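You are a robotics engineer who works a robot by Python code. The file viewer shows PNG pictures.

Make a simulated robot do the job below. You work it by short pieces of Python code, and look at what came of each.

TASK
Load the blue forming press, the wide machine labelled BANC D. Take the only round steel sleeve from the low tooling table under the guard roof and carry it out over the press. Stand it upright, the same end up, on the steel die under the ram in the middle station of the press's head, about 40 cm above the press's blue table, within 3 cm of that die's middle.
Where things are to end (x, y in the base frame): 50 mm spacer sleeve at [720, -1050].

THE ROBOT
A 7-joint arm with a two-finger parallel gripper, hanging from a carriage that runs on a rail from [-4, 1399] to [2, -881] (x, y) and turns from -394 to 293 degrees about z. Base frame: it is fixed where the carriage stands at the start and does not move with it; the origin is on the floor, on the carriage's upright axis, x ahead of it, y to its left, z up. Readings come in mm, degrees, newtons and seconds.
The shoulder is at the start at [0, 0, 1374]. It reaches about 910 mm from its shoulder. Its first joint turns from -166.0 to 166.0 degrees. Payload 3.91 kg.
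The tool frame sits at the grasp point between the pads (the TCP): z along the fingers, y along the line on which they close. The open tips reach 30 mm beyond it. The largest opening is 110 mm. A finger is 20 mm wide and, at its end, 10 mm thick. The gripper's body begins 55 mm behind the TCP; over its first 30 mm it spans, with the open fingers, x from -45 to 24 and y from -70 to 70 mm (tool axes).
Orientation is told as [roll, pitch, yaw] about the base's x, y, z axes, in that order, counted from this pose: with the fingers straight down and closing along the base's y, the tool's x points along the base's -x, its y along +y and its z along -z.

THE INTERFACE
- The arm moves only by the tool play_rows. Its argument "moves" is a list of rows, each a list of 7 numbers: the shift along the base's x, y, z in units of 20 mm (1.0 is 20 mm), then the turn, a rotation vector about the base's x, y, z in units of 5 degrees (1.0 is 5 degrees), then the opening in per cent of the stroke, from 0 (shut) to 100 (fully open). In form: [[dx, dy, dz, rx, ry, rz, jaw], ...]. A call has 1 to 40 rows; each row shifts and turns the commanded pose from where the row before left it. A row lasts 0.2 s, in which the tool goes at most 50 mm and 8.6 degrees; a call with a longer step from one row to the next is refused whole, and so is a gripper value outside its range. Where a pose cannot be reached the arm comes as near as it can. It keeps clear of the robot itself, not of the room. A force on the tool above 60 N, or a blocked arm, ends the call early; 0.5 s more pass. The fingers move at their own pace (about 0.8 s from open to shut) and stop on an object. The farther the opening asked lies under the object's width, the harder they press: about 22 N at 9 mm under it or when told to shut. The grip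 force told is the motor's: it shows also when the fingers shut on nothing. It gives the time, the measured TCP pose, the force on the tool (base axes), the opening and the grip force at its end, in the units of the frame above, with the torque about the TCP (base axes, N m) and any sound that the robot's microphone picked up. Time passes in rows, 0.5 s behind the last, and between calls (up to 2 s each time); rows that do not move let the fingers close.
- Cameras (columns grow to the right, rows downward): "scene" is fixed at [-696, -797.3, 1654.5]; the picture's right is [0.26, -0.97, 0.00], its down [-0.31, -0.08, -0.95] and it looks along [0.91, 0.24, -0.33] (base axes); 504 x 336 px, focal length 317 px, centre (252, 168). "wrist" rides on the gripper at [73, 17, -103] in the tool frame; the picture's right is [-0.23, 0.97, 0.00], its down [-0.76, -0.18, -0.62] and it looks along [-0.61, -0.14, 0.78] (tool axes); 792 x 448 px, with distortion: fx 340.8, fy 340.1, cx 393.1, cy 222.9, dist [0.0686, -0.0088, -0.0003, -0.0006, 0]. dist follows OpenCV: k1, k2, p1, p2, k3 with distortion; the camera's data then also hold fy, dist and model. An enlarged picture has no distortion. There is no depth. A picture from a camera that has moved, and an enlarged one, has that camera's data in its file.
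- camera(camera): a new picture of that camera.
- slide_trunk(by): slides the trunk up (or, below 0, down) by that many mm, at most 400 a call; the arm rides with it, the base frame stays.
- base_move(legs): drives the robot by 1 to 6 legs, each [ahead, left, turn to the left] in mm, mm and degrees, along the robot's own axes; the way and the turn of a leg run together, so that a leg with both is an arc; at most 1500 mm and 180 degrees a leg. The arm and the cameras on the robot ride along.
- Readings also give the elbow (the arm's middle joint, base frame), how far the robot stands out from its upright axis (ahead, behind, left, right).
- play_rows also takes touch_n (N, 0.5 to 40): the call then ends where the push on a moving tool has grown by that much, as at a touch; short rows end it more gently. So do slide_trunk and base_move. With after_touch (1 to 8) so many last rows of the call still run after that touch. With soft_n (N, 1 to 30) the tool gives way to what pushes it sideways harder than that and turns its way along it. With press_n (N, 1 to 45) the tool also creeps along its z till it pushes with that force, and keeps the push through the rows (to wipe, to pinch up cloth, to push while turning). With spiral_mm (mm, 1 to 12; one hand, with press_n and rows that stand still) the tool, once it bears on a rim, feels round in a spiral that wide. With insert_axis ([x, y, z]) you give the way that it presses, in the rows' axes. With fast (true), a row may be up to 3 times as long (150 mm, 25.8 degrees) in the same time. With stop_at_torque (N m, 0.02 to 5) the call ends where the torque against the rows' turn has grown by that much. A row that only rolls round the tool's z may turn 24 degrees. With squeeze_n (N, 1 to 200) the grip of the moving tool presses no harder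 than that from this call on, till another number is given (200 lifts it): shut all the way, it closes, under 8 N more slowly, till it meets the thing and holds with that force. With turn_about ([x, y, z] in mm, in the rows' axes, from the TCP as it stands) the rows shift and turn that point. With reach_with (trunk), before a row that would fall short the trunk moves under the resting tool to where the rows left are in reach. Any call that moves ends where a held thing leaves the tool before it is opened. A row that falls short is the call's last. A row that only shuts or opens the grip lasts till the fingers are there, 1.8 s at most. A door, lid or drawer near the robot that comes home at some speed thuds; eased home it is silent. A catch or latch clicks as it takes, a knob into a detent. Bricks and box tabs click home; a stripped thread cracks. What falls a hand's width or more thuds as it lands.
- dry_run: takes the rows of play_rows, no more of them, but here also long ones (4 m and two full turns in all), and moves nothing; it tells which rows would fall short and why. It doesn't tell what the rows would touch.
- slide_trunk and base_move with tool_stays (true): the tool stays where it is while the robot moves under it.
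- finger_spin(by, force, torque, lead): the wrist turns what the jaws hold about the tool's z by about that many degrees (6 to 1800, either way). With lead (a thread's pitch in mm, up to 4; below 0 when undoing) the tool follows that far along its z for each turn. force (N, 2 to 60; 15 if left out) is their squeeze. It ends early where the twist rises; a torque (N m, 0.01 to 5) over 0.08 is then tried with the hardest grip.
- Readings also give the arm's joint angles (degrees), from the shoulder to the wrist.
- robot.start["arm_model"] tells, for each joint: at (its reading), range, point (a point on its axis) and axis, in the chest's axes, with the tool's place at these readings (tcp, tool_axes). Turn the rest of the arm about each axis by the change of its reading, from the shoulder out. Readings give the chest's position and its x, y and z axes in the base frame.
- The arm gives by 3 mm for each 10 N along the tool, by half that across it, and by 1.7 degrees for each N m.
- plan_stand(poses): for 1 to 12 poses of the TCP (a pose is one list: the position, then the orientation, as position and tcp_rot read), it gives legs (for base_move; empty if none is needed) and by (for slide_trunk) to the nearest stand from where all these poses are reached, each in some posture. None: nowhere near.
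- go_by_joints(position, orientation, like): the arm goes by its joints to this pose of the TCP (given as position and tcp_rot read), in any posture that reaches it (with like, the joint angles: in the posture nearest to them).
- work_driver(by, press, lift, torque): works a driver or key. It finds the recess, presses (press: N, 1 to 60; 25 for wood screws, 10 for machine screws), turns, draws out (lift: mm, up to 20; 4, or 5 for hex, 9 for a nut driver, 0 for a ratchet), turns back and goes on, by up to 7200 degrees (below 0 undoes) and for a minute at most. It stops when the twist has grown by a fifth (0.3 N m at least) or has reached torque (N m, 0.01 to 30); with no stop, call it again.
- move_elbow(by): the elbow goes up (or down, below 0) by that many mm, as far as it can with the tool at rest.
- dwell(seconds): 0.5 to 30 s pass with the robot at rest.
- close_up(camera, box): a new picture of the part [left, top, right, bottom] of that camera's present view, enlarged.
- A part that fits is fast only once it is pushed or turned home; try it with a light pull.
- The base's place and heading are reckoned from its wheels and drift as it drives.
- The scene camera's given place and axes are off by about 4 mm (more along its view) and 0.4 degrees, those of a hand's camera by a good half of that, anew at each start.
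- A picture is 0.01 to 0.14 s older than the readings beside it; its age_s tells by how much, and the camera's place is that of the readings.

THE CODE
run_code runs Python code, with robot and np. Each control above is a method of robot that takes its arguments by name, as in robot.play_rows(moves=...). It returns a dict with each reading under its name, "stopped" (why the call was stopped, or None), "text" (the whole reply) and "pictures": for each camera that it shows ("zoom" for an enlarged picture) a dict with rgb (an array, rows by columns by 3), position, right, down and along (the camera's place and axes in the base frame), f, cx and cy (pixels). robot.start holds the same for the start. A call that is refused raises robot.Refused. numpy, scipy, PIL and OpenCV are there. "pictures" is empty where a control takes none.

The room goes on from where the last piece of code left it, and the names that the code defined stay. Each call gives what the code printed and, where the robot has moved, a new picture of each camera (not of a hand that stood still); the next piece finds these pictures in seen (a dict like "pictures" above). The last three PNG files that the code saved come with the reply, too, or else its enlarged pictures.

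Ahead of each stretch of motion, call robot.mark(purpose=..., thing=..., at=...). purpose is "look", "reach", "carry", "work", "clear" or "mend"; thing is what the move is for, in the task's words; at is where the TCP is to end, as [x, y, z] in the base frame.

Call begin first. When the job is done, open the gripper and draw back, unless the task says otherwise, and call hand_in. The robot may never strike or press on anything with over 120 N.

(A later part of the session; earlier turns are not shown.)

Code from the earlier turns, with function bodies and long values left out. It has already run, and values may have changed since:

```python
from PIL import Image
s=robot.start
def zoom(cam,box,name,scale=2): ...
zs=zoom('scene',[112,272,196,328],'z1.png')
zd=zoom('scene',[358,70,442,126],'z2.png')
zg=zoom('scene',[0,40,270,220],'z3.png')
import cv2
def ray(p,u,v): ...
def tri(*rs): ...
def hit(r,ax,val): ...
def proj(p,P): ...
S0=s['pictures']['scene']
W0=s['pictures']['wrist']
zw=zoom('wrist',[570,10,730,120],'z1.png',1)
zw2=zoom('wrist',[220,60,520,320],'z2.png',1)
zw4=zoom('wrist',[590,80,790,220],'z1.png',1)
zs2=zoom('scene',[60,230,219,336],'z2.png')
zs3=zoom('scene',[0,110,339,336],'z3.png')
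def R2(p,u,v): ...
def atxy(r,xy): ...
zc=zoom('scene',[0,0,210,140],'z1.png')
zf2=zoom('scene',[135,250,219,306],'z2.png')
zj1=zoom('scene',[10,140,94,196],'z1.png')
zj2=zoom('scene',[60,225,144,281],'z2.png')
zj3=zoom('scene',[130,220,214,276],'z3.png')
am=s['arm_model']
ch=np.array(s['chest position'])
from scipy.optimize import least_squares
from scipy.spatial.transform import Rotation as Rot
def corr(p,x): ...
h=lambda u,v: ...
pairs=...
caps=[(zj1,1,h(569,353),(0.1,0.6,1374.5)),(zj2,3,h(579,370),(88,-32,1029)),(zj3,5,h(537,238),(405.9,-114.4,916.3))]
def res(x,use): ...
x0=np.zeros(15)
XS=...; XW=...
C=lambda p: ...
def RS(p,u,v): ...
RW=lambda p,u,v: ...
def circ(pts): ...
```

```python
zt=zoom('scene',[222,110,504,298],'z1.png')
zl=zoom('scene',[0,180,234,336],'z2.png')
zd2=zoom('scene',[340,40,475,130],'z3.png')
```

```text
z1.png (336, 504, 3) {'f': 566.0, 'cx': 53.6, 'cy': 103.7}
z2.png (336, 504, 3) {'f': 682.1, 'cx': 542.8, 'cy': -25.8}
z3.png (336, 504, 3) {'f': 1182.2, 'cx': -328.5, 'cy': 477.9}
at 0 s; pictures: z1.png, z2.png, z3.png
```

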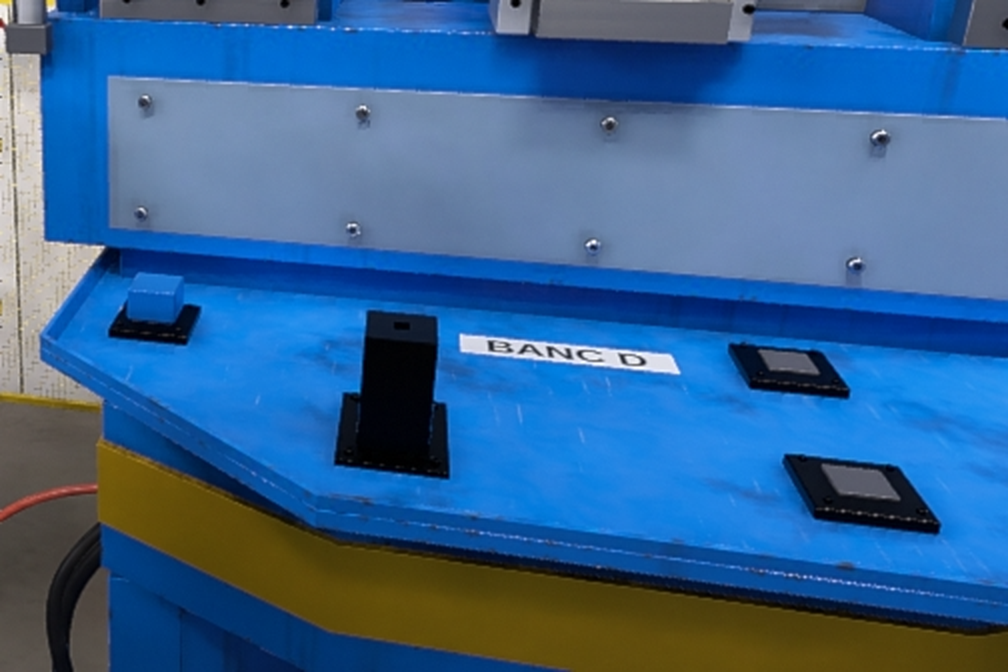

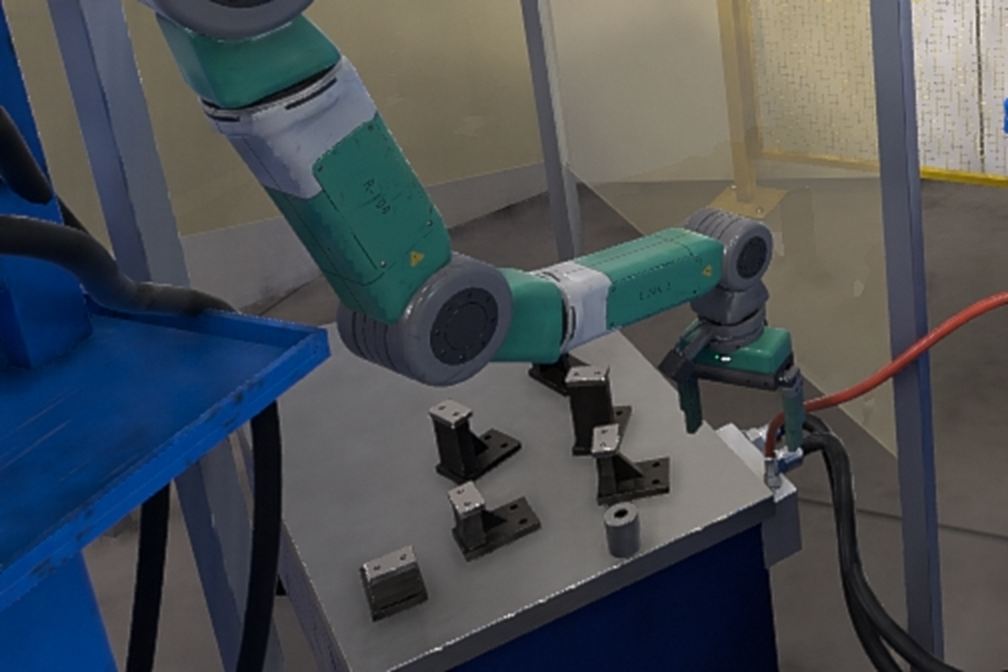

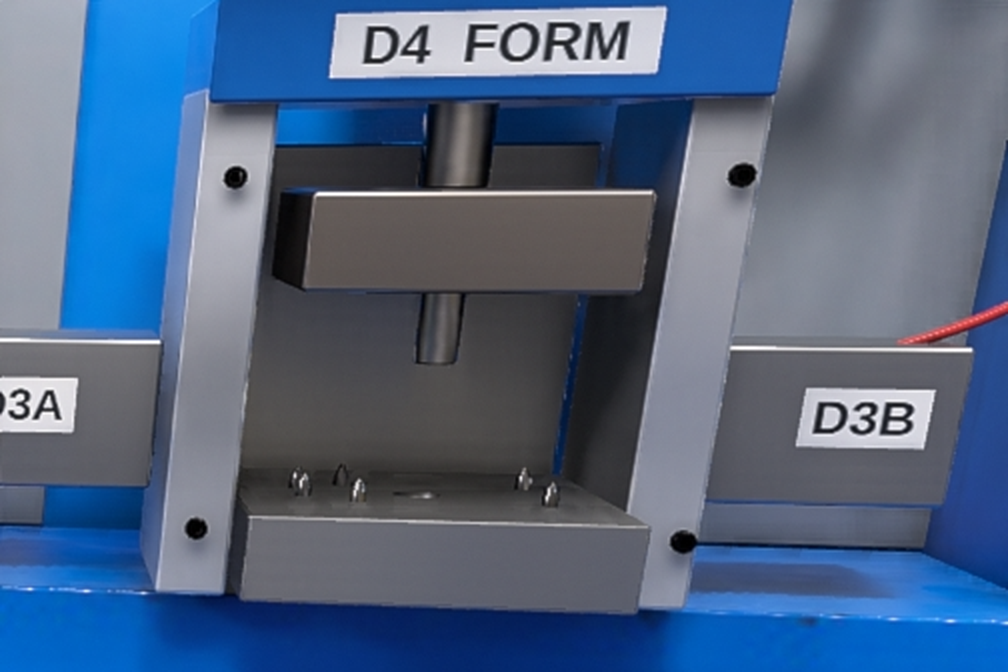

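```python
ZD=1481
print('die corners',[hit(RS(zd,*uv),2,ZD) for uv in [(186,470),(829,487),(165,432),(690,406),(175,396)]])
print('pins',[hit(RS(zd,*uv),2,ZD) for uv in [(260,425),(271,436),(332,420),(359,445),(624,427),(668,453)]])
print('hole',[hit(RS(zd,*uv),2,ZD) for uv in [(415,433),(491,435),(453,429),(453,440)]])
print('table rim',[hit(RS(zt,*uv),2,1095) for uv in [(42,338),(108,250),(316,497),(660,548),(1000,595)]])
print('plates',[hit(RS(zt,*uv),2,1080) for uv in [(335,465),(448,478),(445,408),(815,520),(941,533),(459,351),(680,374)]])
print('post top',atxy(RS(zt,400,326),hit(RS(zt,393,428),2,1085)[:2]))
print('panel bolts',[hit(RS(zt,*uv),2,1190) for uv in [(141,213),(352,229),(592,245),(854,264)]])
for z in (900,1000,1095,1200): print('left table',z,[hit(RS(zl,*uv),2,z) for uv in [(326,329),(0,578),(90,305)]])
print('left guard post',[atxy(RS(zl,*uv),(80,250)) for uv in [(85,0),(160,280),(200,480),(250,660)]])
```

```text
die corners [array([ 611.5, -934.5, 1481. ]), array([  615. , -1122.8,  1481. ]), array([ 706.5, -936.3, 1481. ]), array([  820. , -1124.2,  1481. ]), array([ 812.2, -948.9, 1481. ])]
pins [array([ 732.7, -969.8, 1481. ]), array([ 703.3, -970.2, 1481. ]), array([ 752.2, -995.6, 1481. ]), array([ 685.7, -995.9, 1481. ]), array([  753.5, -1090.1,  1481. ]), array([  686.7, -1091. ,  1481. ])]
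hole [array([  721.8, -1018.5,  1481. ]), array([  721.8, -1042.6,  1481. ]), array([  735.6, -1032.6,  1481. ]), array([  705.6, -1028.1,  1481. ])]
table rim [array([ 443.7, -413.4, 1095. ]), array([ 742.5, -413.9, 1095. ]), array([ 188.6, -750.3, 1095. ]), array([  182.7, -1029.3,  1095. ]), array([  182.4, -1269.3,  1095. ])]
plates [array([ 271.8, -761.8, 1080. ]), array([ 274.6, -865.4, 1080. ]), array([ 413.4, -865. , 1080. ]), array([  283.5, -1173.8,  1080. ]), array([  288.6, -1271.7,  1080. ]), array([ 558.3, -883.1, 1080. ]), array([  557.4, -1117.8,  1080. ])]
post top [ 348.2 -811.9 1196.5]
panel bolts [array([ 638.7, -485.5, 1190. ]), array([ 641.3, -750. , 1190. ]), array([  651.7, -1025.5,  1190. ]), array([  657. , -1299.6,  1190. ])]
left table 900 [array([202.7, 198.1, 900. ]), array([-121.3,  189.2,  900. ]), array([178.7, 456.7, 900. ])]
left table 1000 [array([  83.8,   66.5, 1000. ]), array([-197.4,   58.8, 1000. ]), array([  63. ,  290.9, 1000. ])]
left table 1095 [array([ -29.2,  -58.5, 1095. ]), array([-269.6,  -65.1, 1095. ]), array([ -47. ,  133.4, 1095. ])]
left table 1200 [array([-154. , -196.7, 1200. ]), array([-349.5, -202. , 1200. ]), array([-168.5,  -40.7, 1200. ])]
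left guard post [array([  88.7,  243.5, 1274.2]), array([  90.6,  242. , 1015.4]), array([ 84.5, 246.7, 809.9]), array([ 86.7, 245. , 599.2])]
at 0 s; pictures: none, as the robot has not moved
```

```python
def fr(x):
    d,w,zb,zt_,yc=x
    r=[]
    for P,uv in [((722-d,yc+w,zb),(304,290)),((722-d,yc-w,zb),(642,292)),((722+d,yc+w,zb),(273,275)),((722-d,yc+w,zt_),(315,191)),((722-d,yc-w,zt_),(657,191))]:
        r+=list(proj(C(zd2),P)[0]-h(*uv))
    return r
f=least_squares(fr,[60,80,1590,1640,-1031]);print(f.x.round(1),np.round(f.fun,1))
print('frame posts',[hit(RS(zd2,*uv),0,630) for uv in [(224,594),(157,592),(685,608),(627,515),(278,103),(693,99)]])
print('die front bottom',hit(RS(zd2,241,599),0,612))
R0=np.diag([-1.,1,-1])
def Rtool(rpy): return Rot.from_euler('xyz',rpy,degrees=True).as_matrix()@R0
def fk(q,chest):
    pts=np.array(am['point'],float);ax=np.array(am['axis'],float);tcp=np.array(am['tcp'],float);T=np.array(am['tool_axes']).T
    for i in range(7):
        R=Rot.from_rotvec(ax[i]/np.linalg.norm(ax[i])*np.radians(q[i]-am['at'][i])).as_matrix();o=pts[i].copy()
        pts[i+1:]=(pts[i+1:]-o)@R.T+o;ax[i+1:]=ax[i+1:]@R.T;tcp=R@(tcp-o)+o;T=R@T
    return pts+chest,tcp+chest,T
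def ik(P,rpy,chest,q0):
    Rt=Rtool(rpy);lo,hi=np.array(am['range']).T
    def r(q):
        _,t,T=fk(q,chest);return np.r_[t-P,300*Rot.from_matrix(T@Rt.T).as_rotvec(),0.01*(q-q0)]
    f=least_squares(r,q0,bounds=(lo,hi));return f.x,np.abs(f.fun[:6]).max()
SL=np.array([481.5,112.5,417+28])
for yc,zc_,yaw in [(-230,1084,35),(-210,1084,34),(-210,1084,30),(-190,1084,32)]:
    rpy=[0,-75,yaw];P=SL-10*Rtool(rpy)[:,2]
    q,e=ik(P,rpy,np.array([0,yc,zc_]),np.array([-30,10,0,40,0,20,0.]));print(yc,P.round(),q.round(),round(e,2),fk(q,np.array([0,yc,zc_]))[0][[3,5]].round())
q,e=ik(np.array([712,-1035,1512.]),[0,-75,0],np.array([0,-875,1620]),np.array([15,40,0,80,0,-40,0.]));print(q.round(),e,fk(q,np.array([0,-875,1620]))[0][[3,5]].round())
print(robot.plan_stand(poses=[[473,107,448,0,-75,34]])['text'])
print(robot.plan_stand(poses=[[712,-1035,1512,0,-75,0]])['text'])
```

```text
[   76.6    78.6  1592.5  1640.2 -1029.8] [-0.1 -0.3 -0.4 -0.2 -0.2  0.5  0.2  0.3  0.4 -0.2]
frame posts [array([ 630. , -927.8, 1437.6]), array([ 630. , -894. , 1437.4]), array([  630. , -1148.6,  1439. ]), array([  630. , -1114.9,  1484.8]), array([ 630. , -927.1, 1682.4]), array([  630. , -1113.7,  1682.1])]
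die front bottom [ 612.  -934.7 1438.3]
-230 [474. 107. 448.] [-35.  20.  -0.  27.   2.  28.  -1.] 0.0 [[ 127. -139.  762.]
 [ 311.   -7.  501.]]
-210 [473. 107. 448.] [-33.  16.  -1.  34.   0.  25.   0.] 0.0 [[ 112. -136.  752.]
 [ 309.   -4.  501.]]
-210 [473. 108. 448.] [-39.  16.   5.  33.   9.  26.  -8.] 0.0 [[ 107. -128.  753.]
 [ 302.    9.  501.]]
-190 [473. 107. 448.] [-32.  13.  -0.  38.   1.  24.  -1.] 0.0 [[  98. -128.  746.]
 [ 305.    2.  501.]]
[ 20.  39.  -3.  92.  20. -58. -14.] 0.00093959318945286 [[  240.  -958.  1368.]
 [  514. -1035.  1565.]]
legs: None
by: None
legs: [[2.3, -822.3, 0.0]]
by: 100.0
at 0 s; pictures: scene, wrist
```

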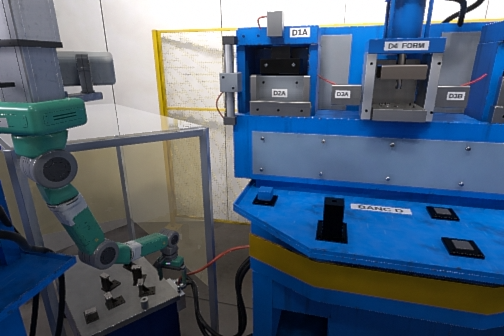

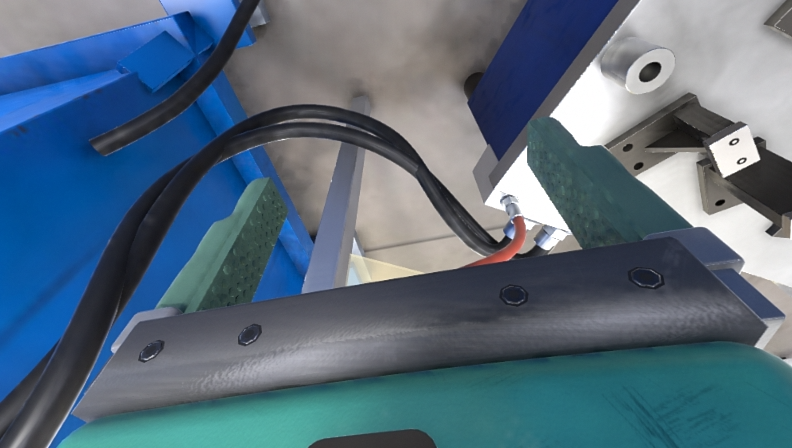

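```python
for th in (15,20,25,30,40):
    for yaw in (0,20,34):
        r=robot.plan_stand(poses=[[473,107,448,0,-90+th,yaw]]);print(th,yaw,r['legs'],r['by'])
def rows_to(P0,Ra,P1,Rb,n,jaw):
    d=(np.array(P1)-P0)/n/20;rv=np.degrees(Rot.from_matrix(Rb@Ra.T).as_rotvec())/n/5
    return [list(map(float,np.r_[d,rv,jaw]))]*n
print(robot.dry_run(moves=rows_to(s['position'],Rtool(s['tcp_rot']),[471,105+215,448+290],Rtool([0,-77,34]),20,100))['text'])
```

```text
15 0 None None
15 20 None None
15 34 None None
20 0 None None
20 20 None None
20 34 None None
25 0 None None
25 20 None None
25 34 None None
30 0 None None
30 20 None None
30 34 None None
40 0 None None
40 20 None None
40 34 None None
every row is in reach
at 0 s; pictures: scene, wrist
```

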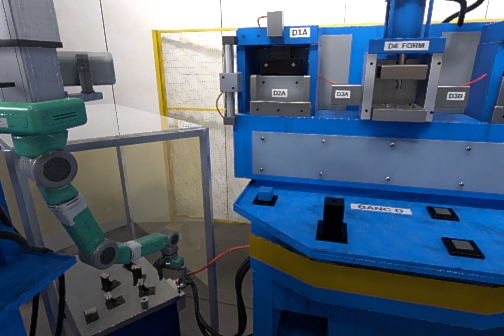

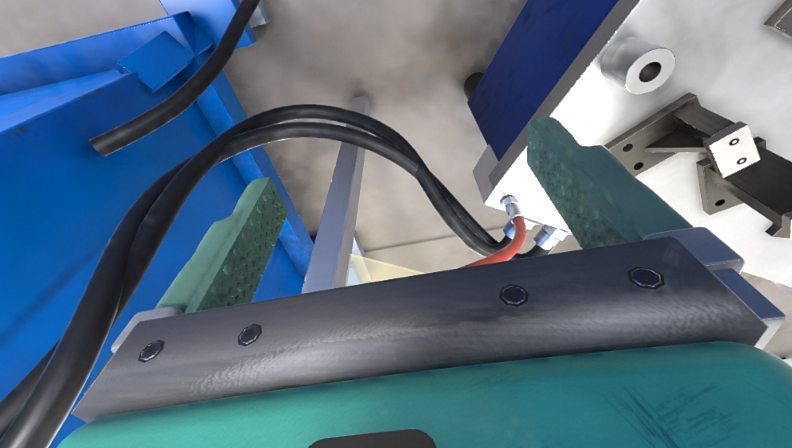

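```python
print('hose',tri(RS(zs2,880,520),RW(zw2,482,190)))
print('red',tri(RS(zs,802,172),RW(zw2,648,268)))
def draw(p,items,name,scale=2):
    im=cv2.resize(np.ascontiguousarray(p['rgb']),None,fx=scale,fy=scale,interpolation=cv2.INTER_CUBIC)
    for pts,col in items:
        uv=(proj(p,pts)+.5)*scale-.5
        cv2.polylines(im,[np.round(uv*16).astype(np.int32)],False,col,1,cv2.LINE_AA,4)
    Image.fromarray(im).save(name)
def box(lo,hi,R=np.eye(3),o=np.zeros(3)):
    idx=[0,1,3,2,0,4,5,1,5,7,3,7,6,2,6,4]
    c=np.array([[x,y,z] for x in(lo[0],hi[0]) for y in (lo[1],hi[1]) for z in (lo[2],hi[2])],float)
    return c[idx]@R.T+o
it=[]
for o,col in ((np.array([0,0,1374.]),(255,255,0)),(np.array([0,-220,1084.]),(255,0,0))):
    it+=[(box((-94,-94,105),(94,94,185),o=o),col),(box((-75,-75,-65),(75,75,105),o=o),col),(box((180,-115,205),(265,115,315),o=o),col)]
it.append((np.array([[575,-249,1382],[80,250,1382.]]),(0,255,0)))
draw(C(S0),it,'z1.png')
draw(W0,[(box((315,-185,391),(451,-44,560)),(255,0,0))],'z2.png',1)
```

```text
hose (array([ 635.5, -120.4,  297.2]), [0.6, 0.6])
red (array([656.4,   3.5, 433.8]), [0.1, 0.1])
at 0 s; pictures: z1.png, z2.png
```

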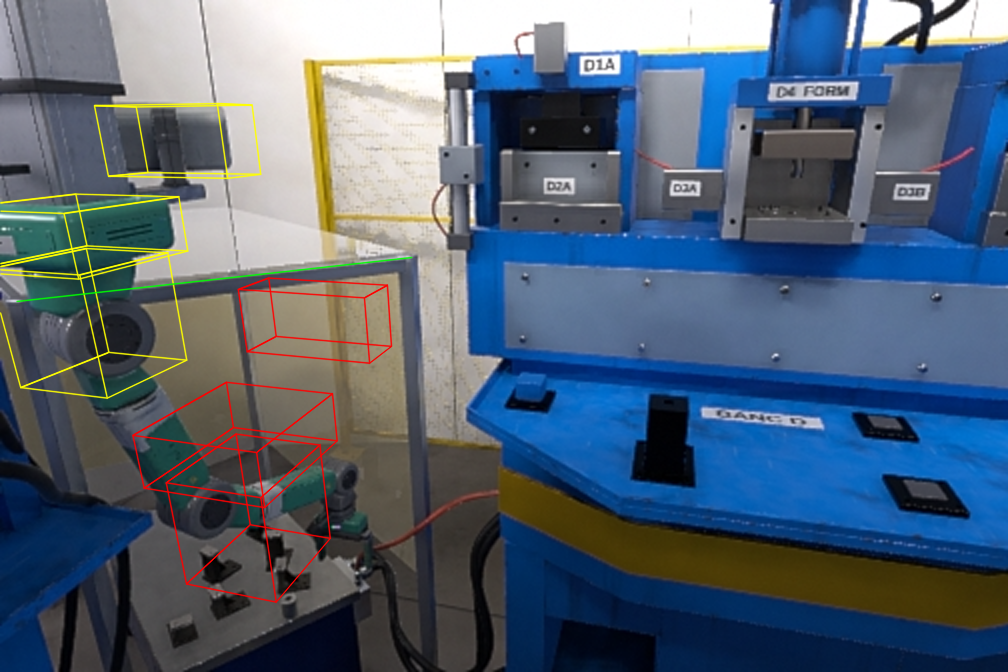

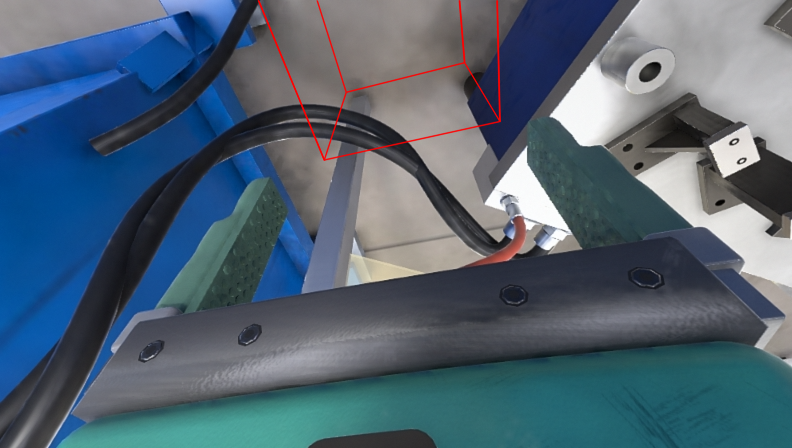

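```python
def show(r):
    print({k:r.get(k) for k in ('stopped','clock','position','tcp_rot','force','wrist_torque','opening','grasp_force','joint angles','elbow','trunk travel left (down, up)','robot x, y, heading','chest position')})
    return r
robot.mark(purpose='reach',thing='round steel sleeve',at=[472,106,448])
r=robot.base_move(legs=[[0,-220,0]],tool_stays=True);print(r['text'])
```

```text
clock: 5.1
position: [407.0, -110.5, 711.6]
tcp_rot: [0.0, 0.1, 0.1]
force: [0.4, -1.4, -0.2]
wrist_torque: [0.03, -0.03, -0.03]
opening: 110.1
grasp_force: 0.0
joint angles: [3.3, 9.3, -21.9, 68.5, 3.5, -77.1, 17.5]
elbow: [91.8, -210.7, 1028.8]
trunk travel left (down, up): [-297.0, 283.0]
robot x, y, heading: [-2.1, -215.2, 0.3]
stands out: [454.0, 94.0, 175.0, 94.0]
chest position: [0.5, -217.1, 1374.0]
chest axes: [[1.0, 0.0015, 0.0001], [-0.0015, 1.0, 0.0], [-0.0001, 0.0, 1.0]]
at 5 s; pictures: scene, wrist
```

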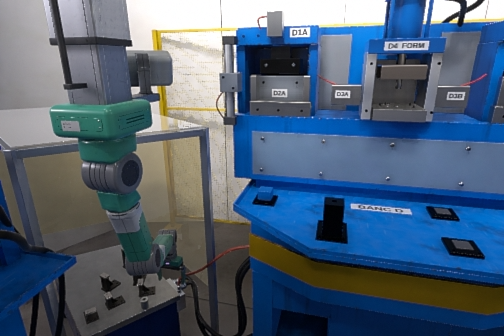

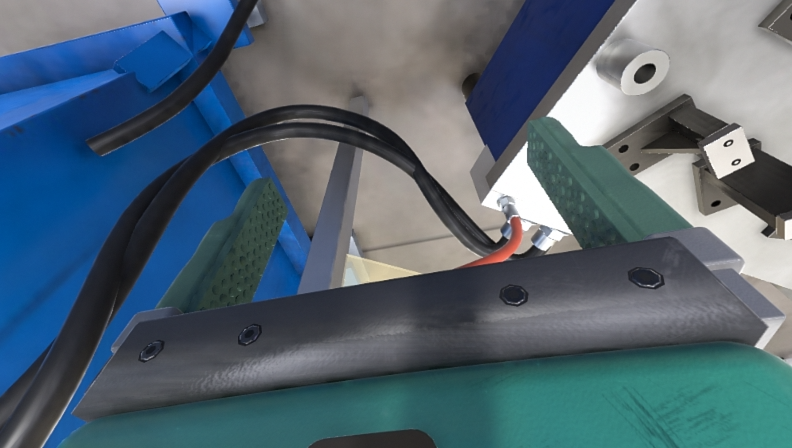

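```python
r=show(robot.slide_trunk(by=-285))
```

```text
{'stopped': None, 'clock': 9.0, 'position': [406.0, -110.1, 425.7], 'tcp_rot': [0.0, 0.1, 0.1], 'force': [0.6, 1.1, -0.1], 'wrist_torque': [0.0, -0.01, 0.01], 'opening': 110.1, 'grasp_force': 0.2, 'joint angles': [3.7, 9.4, -22.4, 68.4, 3.6, -77.1, 17.6], 'elbow': [93.4, -208.2, 744.2], 'trunk travel left (down, up)': [-12.0, 568.0], 'robot x, y, heading': [-2.1, -215.3, 0.3], 'chest position': [-0.3, -217.2, 1090.6]}
at 9 s; pictures: scene, wrist
```

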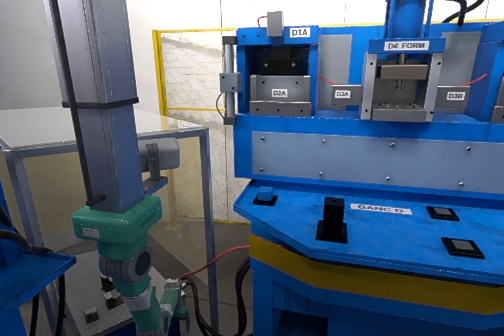

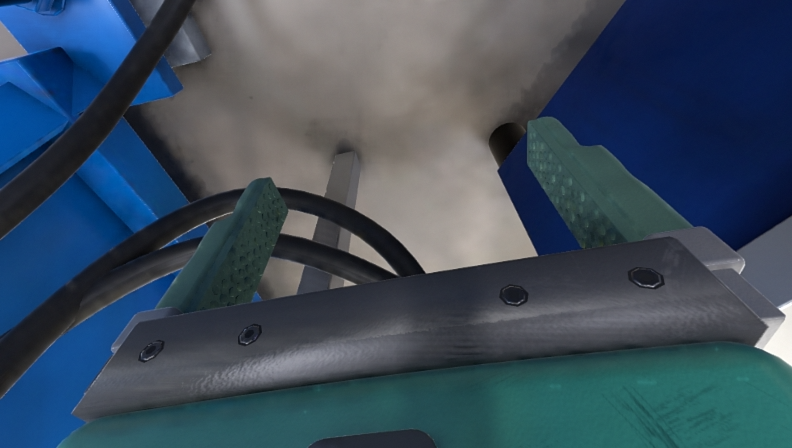

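```python
from scipy.spatial.transform import Slerp
from scipy.special import comb
def poses_to_rows(Ps,Rs,jaws):
    out=[]
    for i in range(1,len(Ps)):
        d=(Ps[i]-Ps[i-1])/20;rv=np.degrees(Rot.from_matrix(Rs[i]@Rs[i-1].T).as_rotvec())/5
        out.append([round(float(v),4) for v in np.r_[d,rv,jaws[i-1]]])
    return out
def ease(n): t=np.linspace(0,1,n+1);return 0.25*t+0.75*(3*t**2-2*t**3)
def bez(ctrl,ts):
    c=np.array(ctrl,float);k=len(c)-1
    return np.array([sum(comb(k,j)*t**j*(1-t)**(k-j)*c[j] for j in range(k+1)) for t in ts])
def path(r,ctrl,rpy,n,jaw):
    ts=ease(n);Ps=bez([r['position']]+list(ctrl),ts)
    Rs=Slerp([0,1],Rot.from_matrix([Rtool(r['tcp_rot']),Rtool(rpy)]))(np.clip(ts,0,1)).as_matrix()
    return poses_to_rows(Ps,Rs,[jaw]*n),Ps,Rs
GR=[0,-77,34.5];zt_=Rtool(GR)[:,2]
G=np.array([481.5,112.5,446])-12*zt_
PRE=G-80*zt_
rows,Ps,Rs=path(r,[PRE-50*zt_],GR,16,70)
# clearance of hand corners from the table's front edge
nrm=np.array([.616,.788]);hp=np.array([[x,y,z] for x in(-10,10) for y in(-70,70) for z in(30,-55)]+[[95,17,-103],[-45,70,-85],[24,70,-85]],float)
print(PRE.round(),[int(-(((hp@R.T+P)[:,:2]-(458,97))@nrm).max()) for P,R in zip(Ps,Rs)])
d=robot.dry_run(moves=rows+rows_to(PRE,Rtool(GR),G,Rtool(GR),4,70))['text'];print(d)
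if 'every row' in d: r=show(robot.play_rows(moves=rows))
```

```text
[408.  62. 467.] [112, 112, 113, 114, 115, 109, 101, 94, 87, 81, 75, 69, 65, 61, 57, 55, 54]
every row is in reach
{'stopped': None, 'clock': 12.6, 'position': [367.7, 33.4, 479.0], 'tcp_rot': [1.2, -77.1, 33.2], 'force': [-0.4, 0.6, 0.1], 'wrist_torque': [-0.01, -0.02, -0.01], 'opening': 76.9, 'grasp_force': 0.0, 'joint angles': [-56.9, -11.6, 15.8, 70.0, 19.4, 18.6, -13.5], 'elbow': [-11.7, -253.2, 734.5], 'trunk travel left (down, up)': [-12.0, 568.0], 'robot x, y, heading': [-2.1, -215.3, 0.3], 'chest position': [-0.3, -217.3, 1090.6]}
at 13 s; pictures: scene, wrist
```

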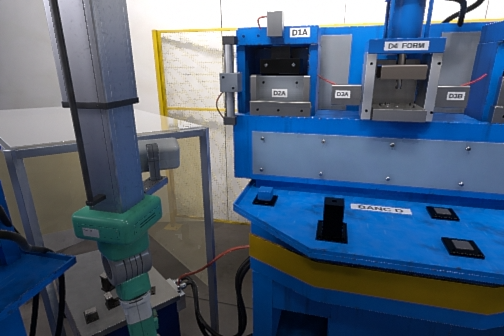

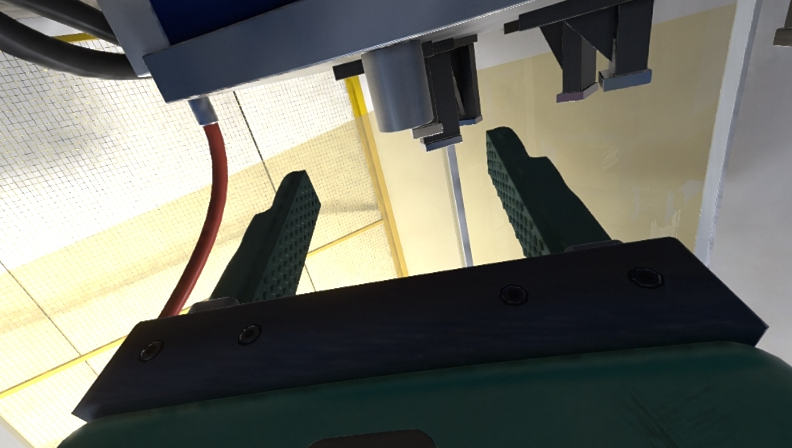

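```python
W1=seen['wrist']
zw5=zoom('wrist',[300,25,512,145],'z1.png',1)
def ring(c,z,rad=20): a=np.linspace(0,2*np.pi,49);return np.c_[c[0]+rad*np.cos(a),c[1]+rad*np.sin(a),np.full(49,z)]
draw(zw5,[(ring((481.5,112.5),417),(255,0,0)),(ring((481.5,112.5),467),(255,0,0))],'z2.png',1)
print(W1['position'])
```

```text
z1.png (447, 792, 3) {'f': 1286.1, 'cx': 347.9, 'cy': 735.2}
[263.5 -19.1 429.8]
at 13 s; pictures: z1.png, z2.png
```

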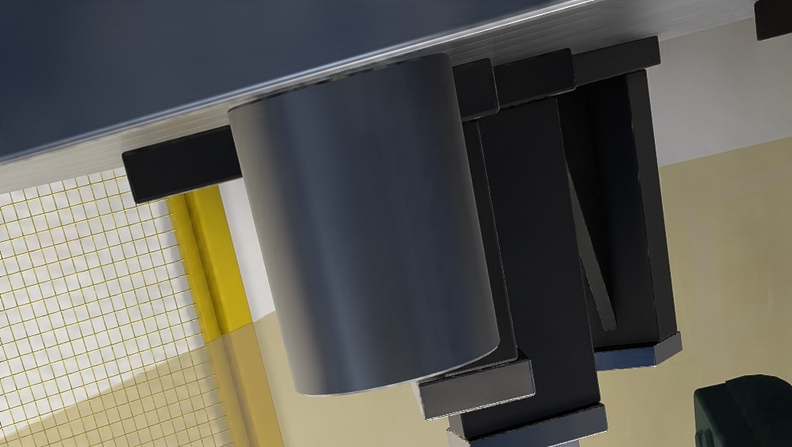

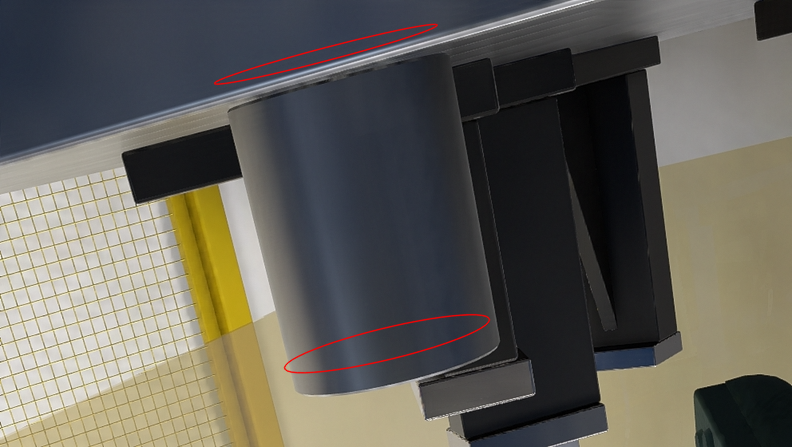

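```python
T,e=tri(ray(zw5,396,368),ray(zw,403,250));print(T,e)
print(tri(ray(zw5,396,368),RW(zw,403,250),RS(zs,386,326)))
print('bottom',atxy(ray(zw5,338,83),T[:2]))
a=ray(zw5,262,250)[1][:2];b=ray(zw5,475,200)[1][:2]
ang=abs(np.arctan2(a[1],a[0])-np.arctan2(b[1],b[0]));print('dia',2*np.sin(ang/2)*np.linalg.norm(T[:2]-W1['position'][:2]))
draw(zw5,[(ring(T,T[2]-50),(255,0,0)),(ring(T,T[2]),(255,0,0))],'z2.png',1)
Rt=Rtool(r['tcp_rot']);P=np.array(r['position'])
draw(W1,[(box((-10,38.4,-55),(10,48.4,30),Rt,P),(255,0,0)),(box((-10,-48.4,-55),(10,-38.4,30),Rt,P),(255,0,0))],'z1.png',2)
```

```text
[478.3 110.  471.1] [1.5, 1.5]
(array([478.6, 110.6, 471. ]), [1.2, 1.3, 0.9])
bottom [477.4 111.5 422. ]
dia 39.386126371121506
at 13 s; pictures: z2.png, z1.png
```

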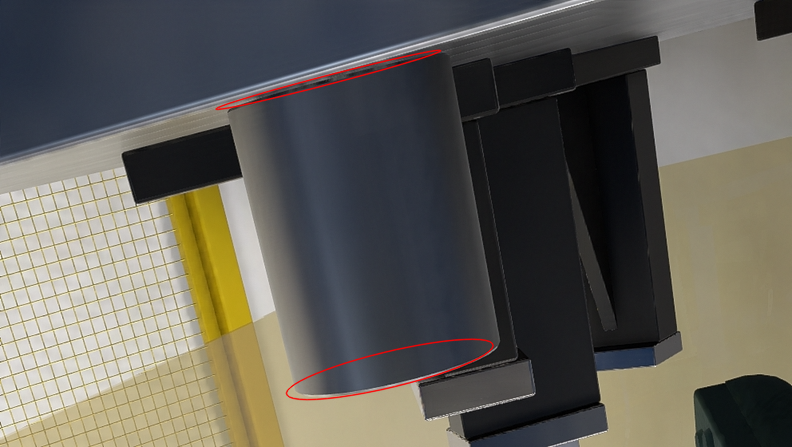

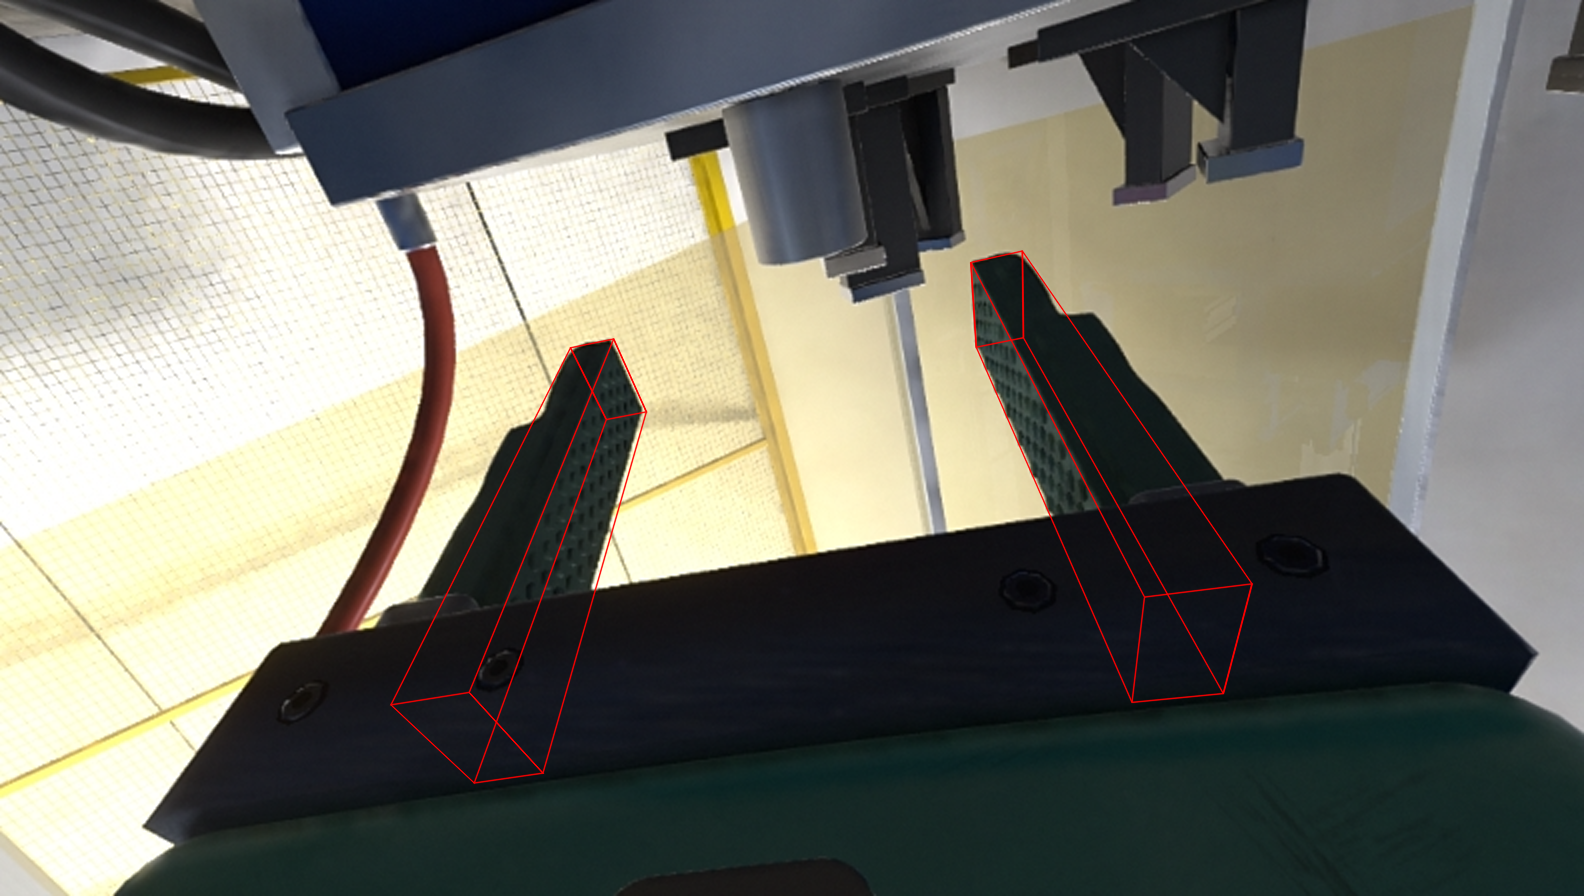

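```python
SL=np.array([478.5,112.2,449.0])
G=SL-12*zt_
rows,Ps,Rs=path(r,[G],GR,9,70)
print(G,robot.dry_run(moves=rows)['text'])
r=show(robot.play_rows(moves=rows))
```

```text
[468.86395335 105.57732862 451.69941265] every row is in reach
{'stopped': None, 'clock': 14.9, 'position': [469.1, 107.2, 450.8], 'tcp_rot': [-0.9, -77.0, 35.5], 'force': [-0.6, -0.2, -0.5], 'wrist_torque': [-0.03, 0.0, -0.01], 'opening': 76.9, 'grasp_force': 0.0, 'joint angles': [-45.8, 19.2, 26.1, 27.5, -21.1, 31.8, 6.6], 'elbow': [112.3, -123.0, 766.2], 'trunk travel left (down, up)': [-12.0, 568.0], 'robot x, y, heading': [-2.1, -215.3, 0.3], 'chest position': [-0.7, -217.3, 1090.6]}
at 15 s; pictures: scene, wrist
```

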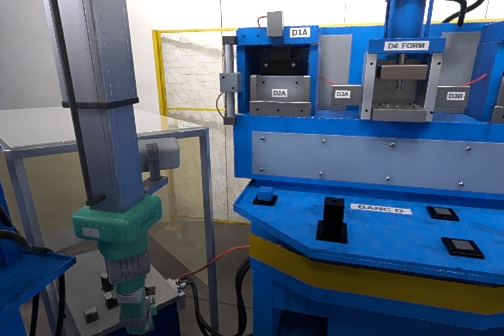

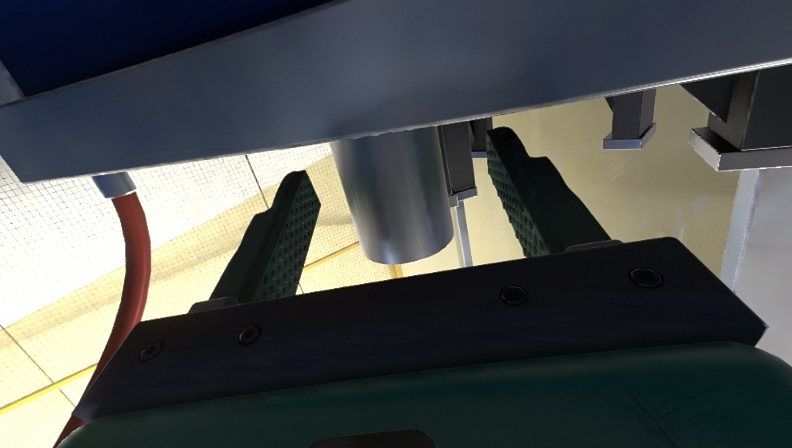

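```python
W2=seen['wrist']
draw(W2,[(ring(SL,421.5),(255,0,0)),(ring(SL,471.5),(255,0,0))],'z1.png',1)
r=show(robot.play_rows(moves=[[0,0,0,0,0,0,0]]))
rg=r
```

```text
{'stopped': None, 'clock': 16.0, 'position': [469.0, 105.9, 451.1], 'tcp_rot': [-0.5, -77.0, 35.0], 'force': [0.0, -0.7, 0.3], 'wrist_torque': [0.02, -0.03, 0.0], 'opening': 39.5, 'grasp_force': 22.2, 'joint angles': [-45.4, 19.6, 26.0, 26.6, -21.3, 32.3, 6.6], 'elbow': [117.8, -120.5, 766.4], 'trunk travel left (down, up)': [-12.0, 568.0], 'robot x, y, heading': [-2.1, -215.3, 0.3], 'chest position': [-0.5, -217.2, 1090.6]}
at 16 s; pictures: scene, wrist, z1.png
```

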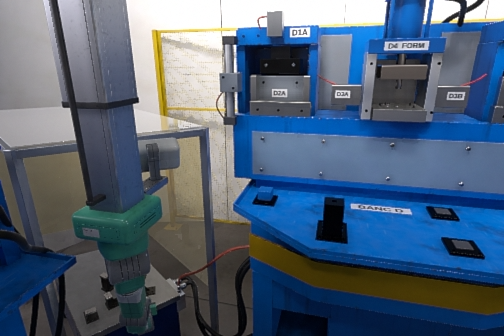

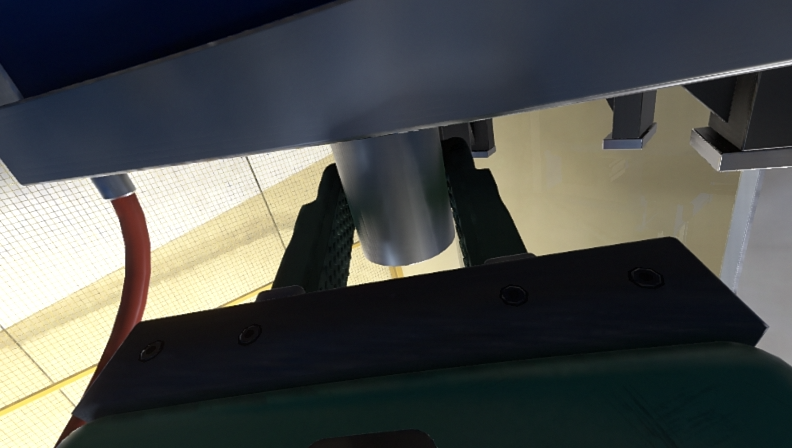

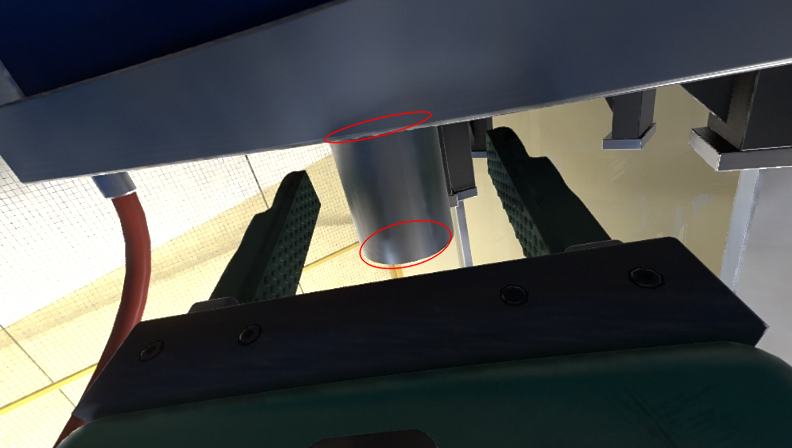

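```python
Rg=Rtool(rg['tcp_rot']);Pg=np.array(rg['position'])
up_tool=Rg.T@np.array([0,0,1.]);print(up_tool)
robot.mark(purpose='carry',thing='round steel sleeve',at=[710,-1035,1512])
n=22;ts=ease(n)
Ps=bez([Pg,Pg+[-5,-5,150],[420,-200,620],[430,-265,870]],ts)
az=np.arctan2(Ps[:,1]+217,Ps[:,0]);az=az-az[0]
Rs=np.array([Rot.from_rotvec([0,0,a]).as_matrix()@Rg for a in az])
rows=poses_to_rows(Ps,Rs,[0]*n)
print(np.linalg.norm(np.array(rows)[:,:3],axis=1).max()*20)
d=robot.dry_run(moves=rows)['text'];print(d)
if 'every row' in d: r=show(robot.play_rows(moves=rows))
```

```text
[-0.97437006 -0.00196304 -0.22494249]
38.58195448652128
every row is in reach
{'stopped': None, 'clock': 20.8, 'position': [428.7, -263.2, 870.5], 'tcp_rot': [-0.3, -76.8, -5.7], 'force': [-0.2, -0.3, -3.9], 'wrist_torque': [0.0, 0.04, 0.01], 'opening': 39.6, 'grasp_force': 21.1, 'joint angles': [33.5, -18.2, -22.8, 143.8, 4.8, -50.8, -11.1], 'elbow': [-57.3, -162.2, 741.8], 'trunk travel left (down, up)': [-12.0, 568.0], 'robot x, y, heading': [-2.1, -215.3, 0.3], 'chest position': [-0.5, -217.5, 1090.5]}
at 21 s; pictures: scene, wrist
```

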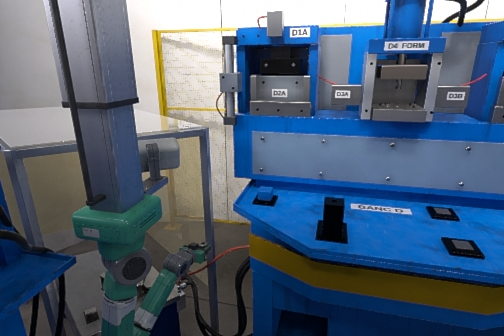

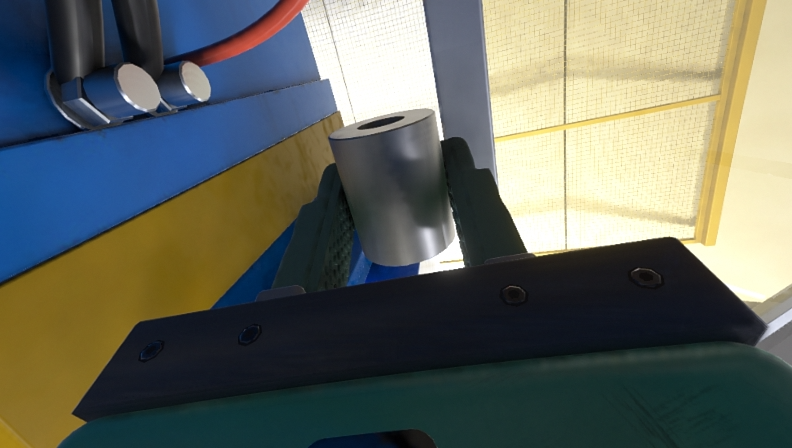

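```python
zl2=zoom('scene',[0,200,204,336],'z1.png')
zt2=zoom('scene',[225,185,345,265],'z2.png')
zw6=zoom('wrist',[250,100,550,275],'z3.png',1)
for z in (1020,1060,1095,1130):
    c=hit(RS(zj2,191,375),2,z);print(z,c,atxy(RS(zj2,202,450),c[:2]))
pts,_,_=fk(np.array(r['joint angles']),np.array(r['chest position']));print(pts.round())
```

```text
z1.png (336, 504, 3) {'f': 782.4, 'cx': 622.6, 'cy': -79.1}
z2.png (336, 504, 3) {'f': 1330.0, 'cx': 113.4, 'cy': -71.4}
z3.png (447, 792, 3) {'f': 874.5, 'cx': 378.5, 'cy': 313.1}
1020 [  60.4   39.2 1020. ] [ 59.5  40.  995. ]
1060 [  12.8  -13.3 1060. ] [  12.   -12.6 1036.6]
1095 [ -28.8  -59.4 1095. ] [ -29.6  -58.6 1073. ]
1130 [ -70.5 -105.4 1130. ] [ -71.2 -104.7 1109.4]
[[  -0. -218. 1193.]
 [  -0. -218. 1090.]
 [ -28. -199.  989.]
 [ -58. -162.  742.]
 [  50. -189.  778.]
 [ 230. -244.  918.]
 [ 297. -251.  902.]]
at 21 s; pictures: z1.png, z2.png, z3.png
```

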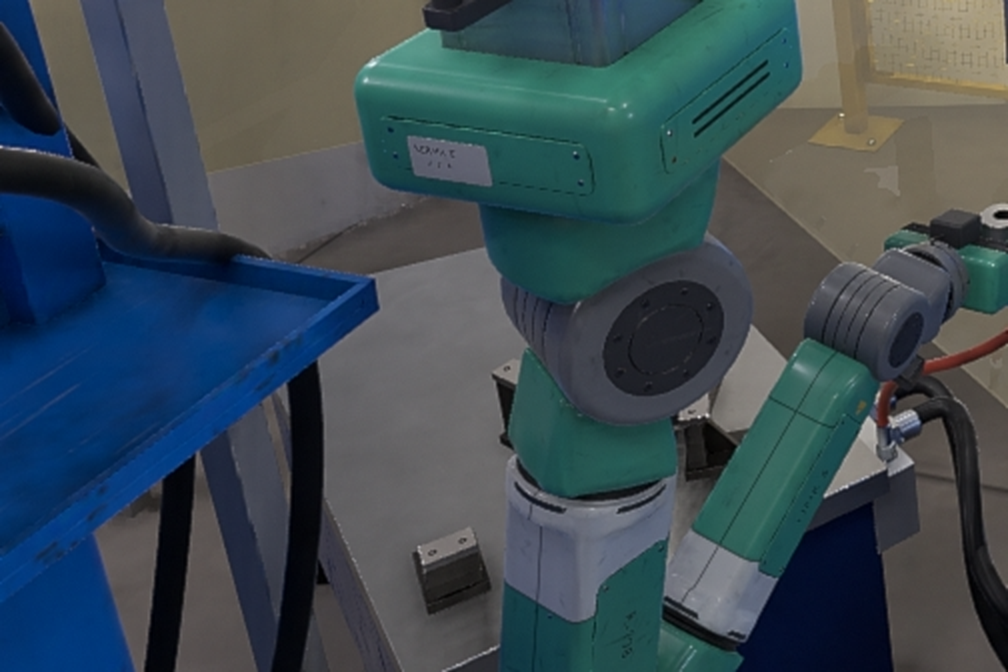

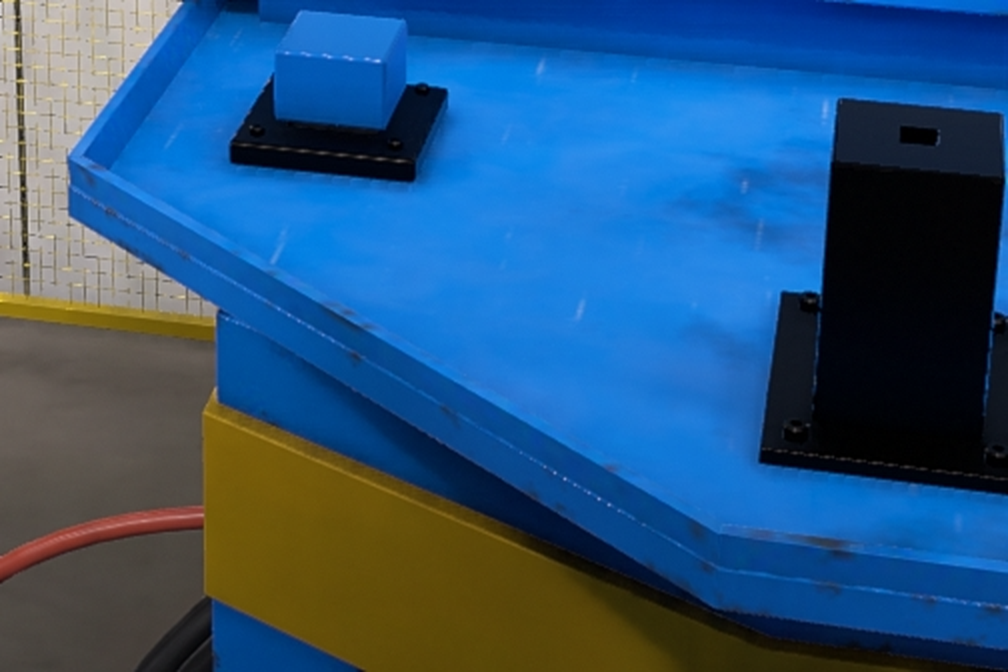

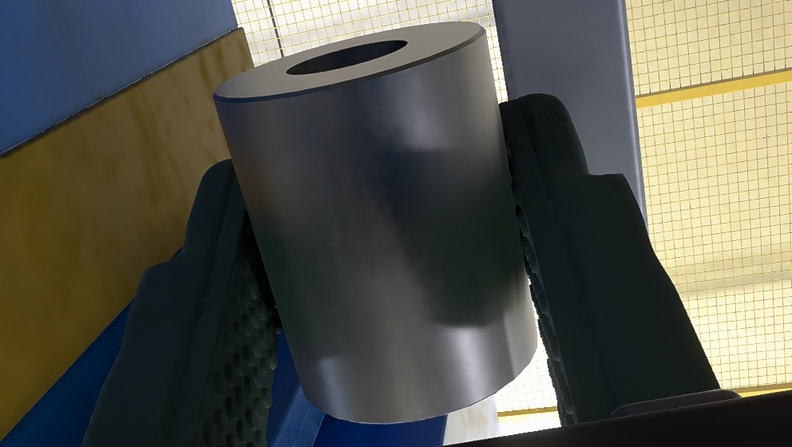

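```python
r_held=r
r=show(robot.base_move(legs=[[0,-100,0]],tool_stays=True))
pts,_,_=fk(np.array(r['joint angles']),np.array(r['chest position']));print(pts.round())
```

```text
{'stopped': None, 'clock': 23.3, 'position': [428.9, -259.8, 870.5], 'tcp_rot': [-0.3, -76.8, -5.6], 'force': [-0.5, 0.1, -3.2], 'wrist_torque': [-0.01, 0.04, 0.01], 'opening': 39.6, 'grasp_force': 22.4, 'joint angles': [31.2, -20.6, -41.2, 142.3, -22.5, -48.7, 5.0], 'elbow': [-72.2, -242.2, 749.3], 'trunk travel left (down, up)': [-12.0, 568.0], 'robot x, y, heading': [2.2, -314.0, 0.4], 'chest position': [1.1, -313.5, 1089.3]}
[[ 1.000e+00 -3.140e+02  1.192e+03]
 [ 1.000e+00 -3.140e+02  1.089e+03]
 [-3.100e+01 -2.940e+02  9.890e+02]
 [-7.100e+01 -2.410e+02  7.470e+02]
 [ 4.000e+01 -2.340e+02  7.810e+02]
 [ 2.310e+02 -2.390e+02  9.170e+02]
 [ 2.990e+02 -2.460e+02  9.010e+02]]
at 23 s; pictures: scene, wrist
```

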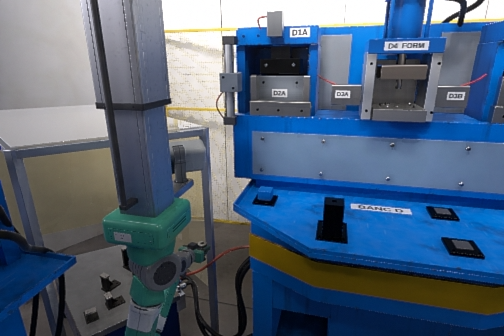

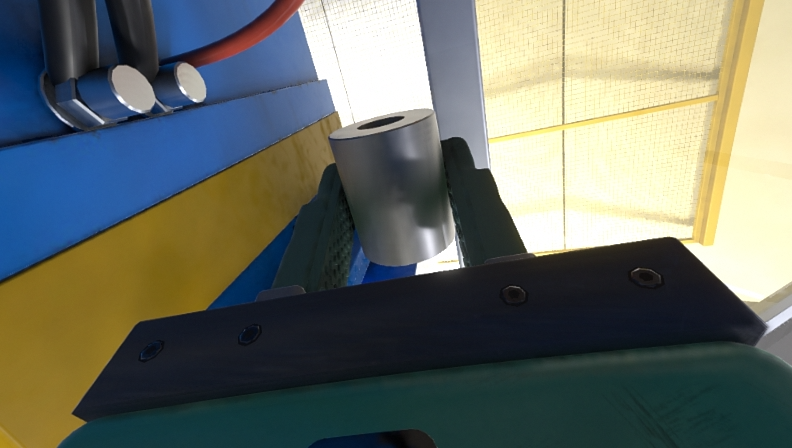

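```python
r=show(robot.slide_trunk(by=400))
if r['stopped'] is None: r=show(robot.slide_trunk(by=150))
```

```text
{'stopped': None, 'clock': 28.6, 'position': [428.2, -258.8, 1270.0], 'tcp_rot': [-0.3, -76.9, -5.7], 'force': [-0.5, -0.7, -4.4], 'wrist_torque': [0.02, 0.05, -0.03], 'opening': 39.6, 'grasp_force': 22.0, 'joint angles': [31.1, -20.7, -41.1, 142.2, -22.5, -48.5, 4.9], 'elbow': [-71.7, -237.6, 1147.6], 'trunk travel left (down, up)': [-412.0, 168.0], 'robot x, y, heading': [2.2, -313.8, 0.4], 'chest position': [1.4, -313.0, 1489.4]}
{'stopped': None, 'clock': 31.1, 'position': [429.4, -259.6, 1420.1], 'tcp_rot': [-0.4, -76.9, -5.7], 'force': [-0.1, 0.7, -4.4], 'wrist_torque': [-0.02, 0.03, -0.02], 'opening': 39.6, 'grasp_force': 22.1, 'joint angles': [31.1, -20.6, -41.2, 142.3, -22.5, -48.7, 5.0], 'elbow': [-72.4, -242.8, 1295.8], 'trunk travel left (down, up)': [-562.0, 18.0], 'robot x, y, heading': [2.2, -313.8, 0.4], 'chest position': [0.8, -313.8, 1639.2]}
at 31 s; pictures: scene, wrist
```

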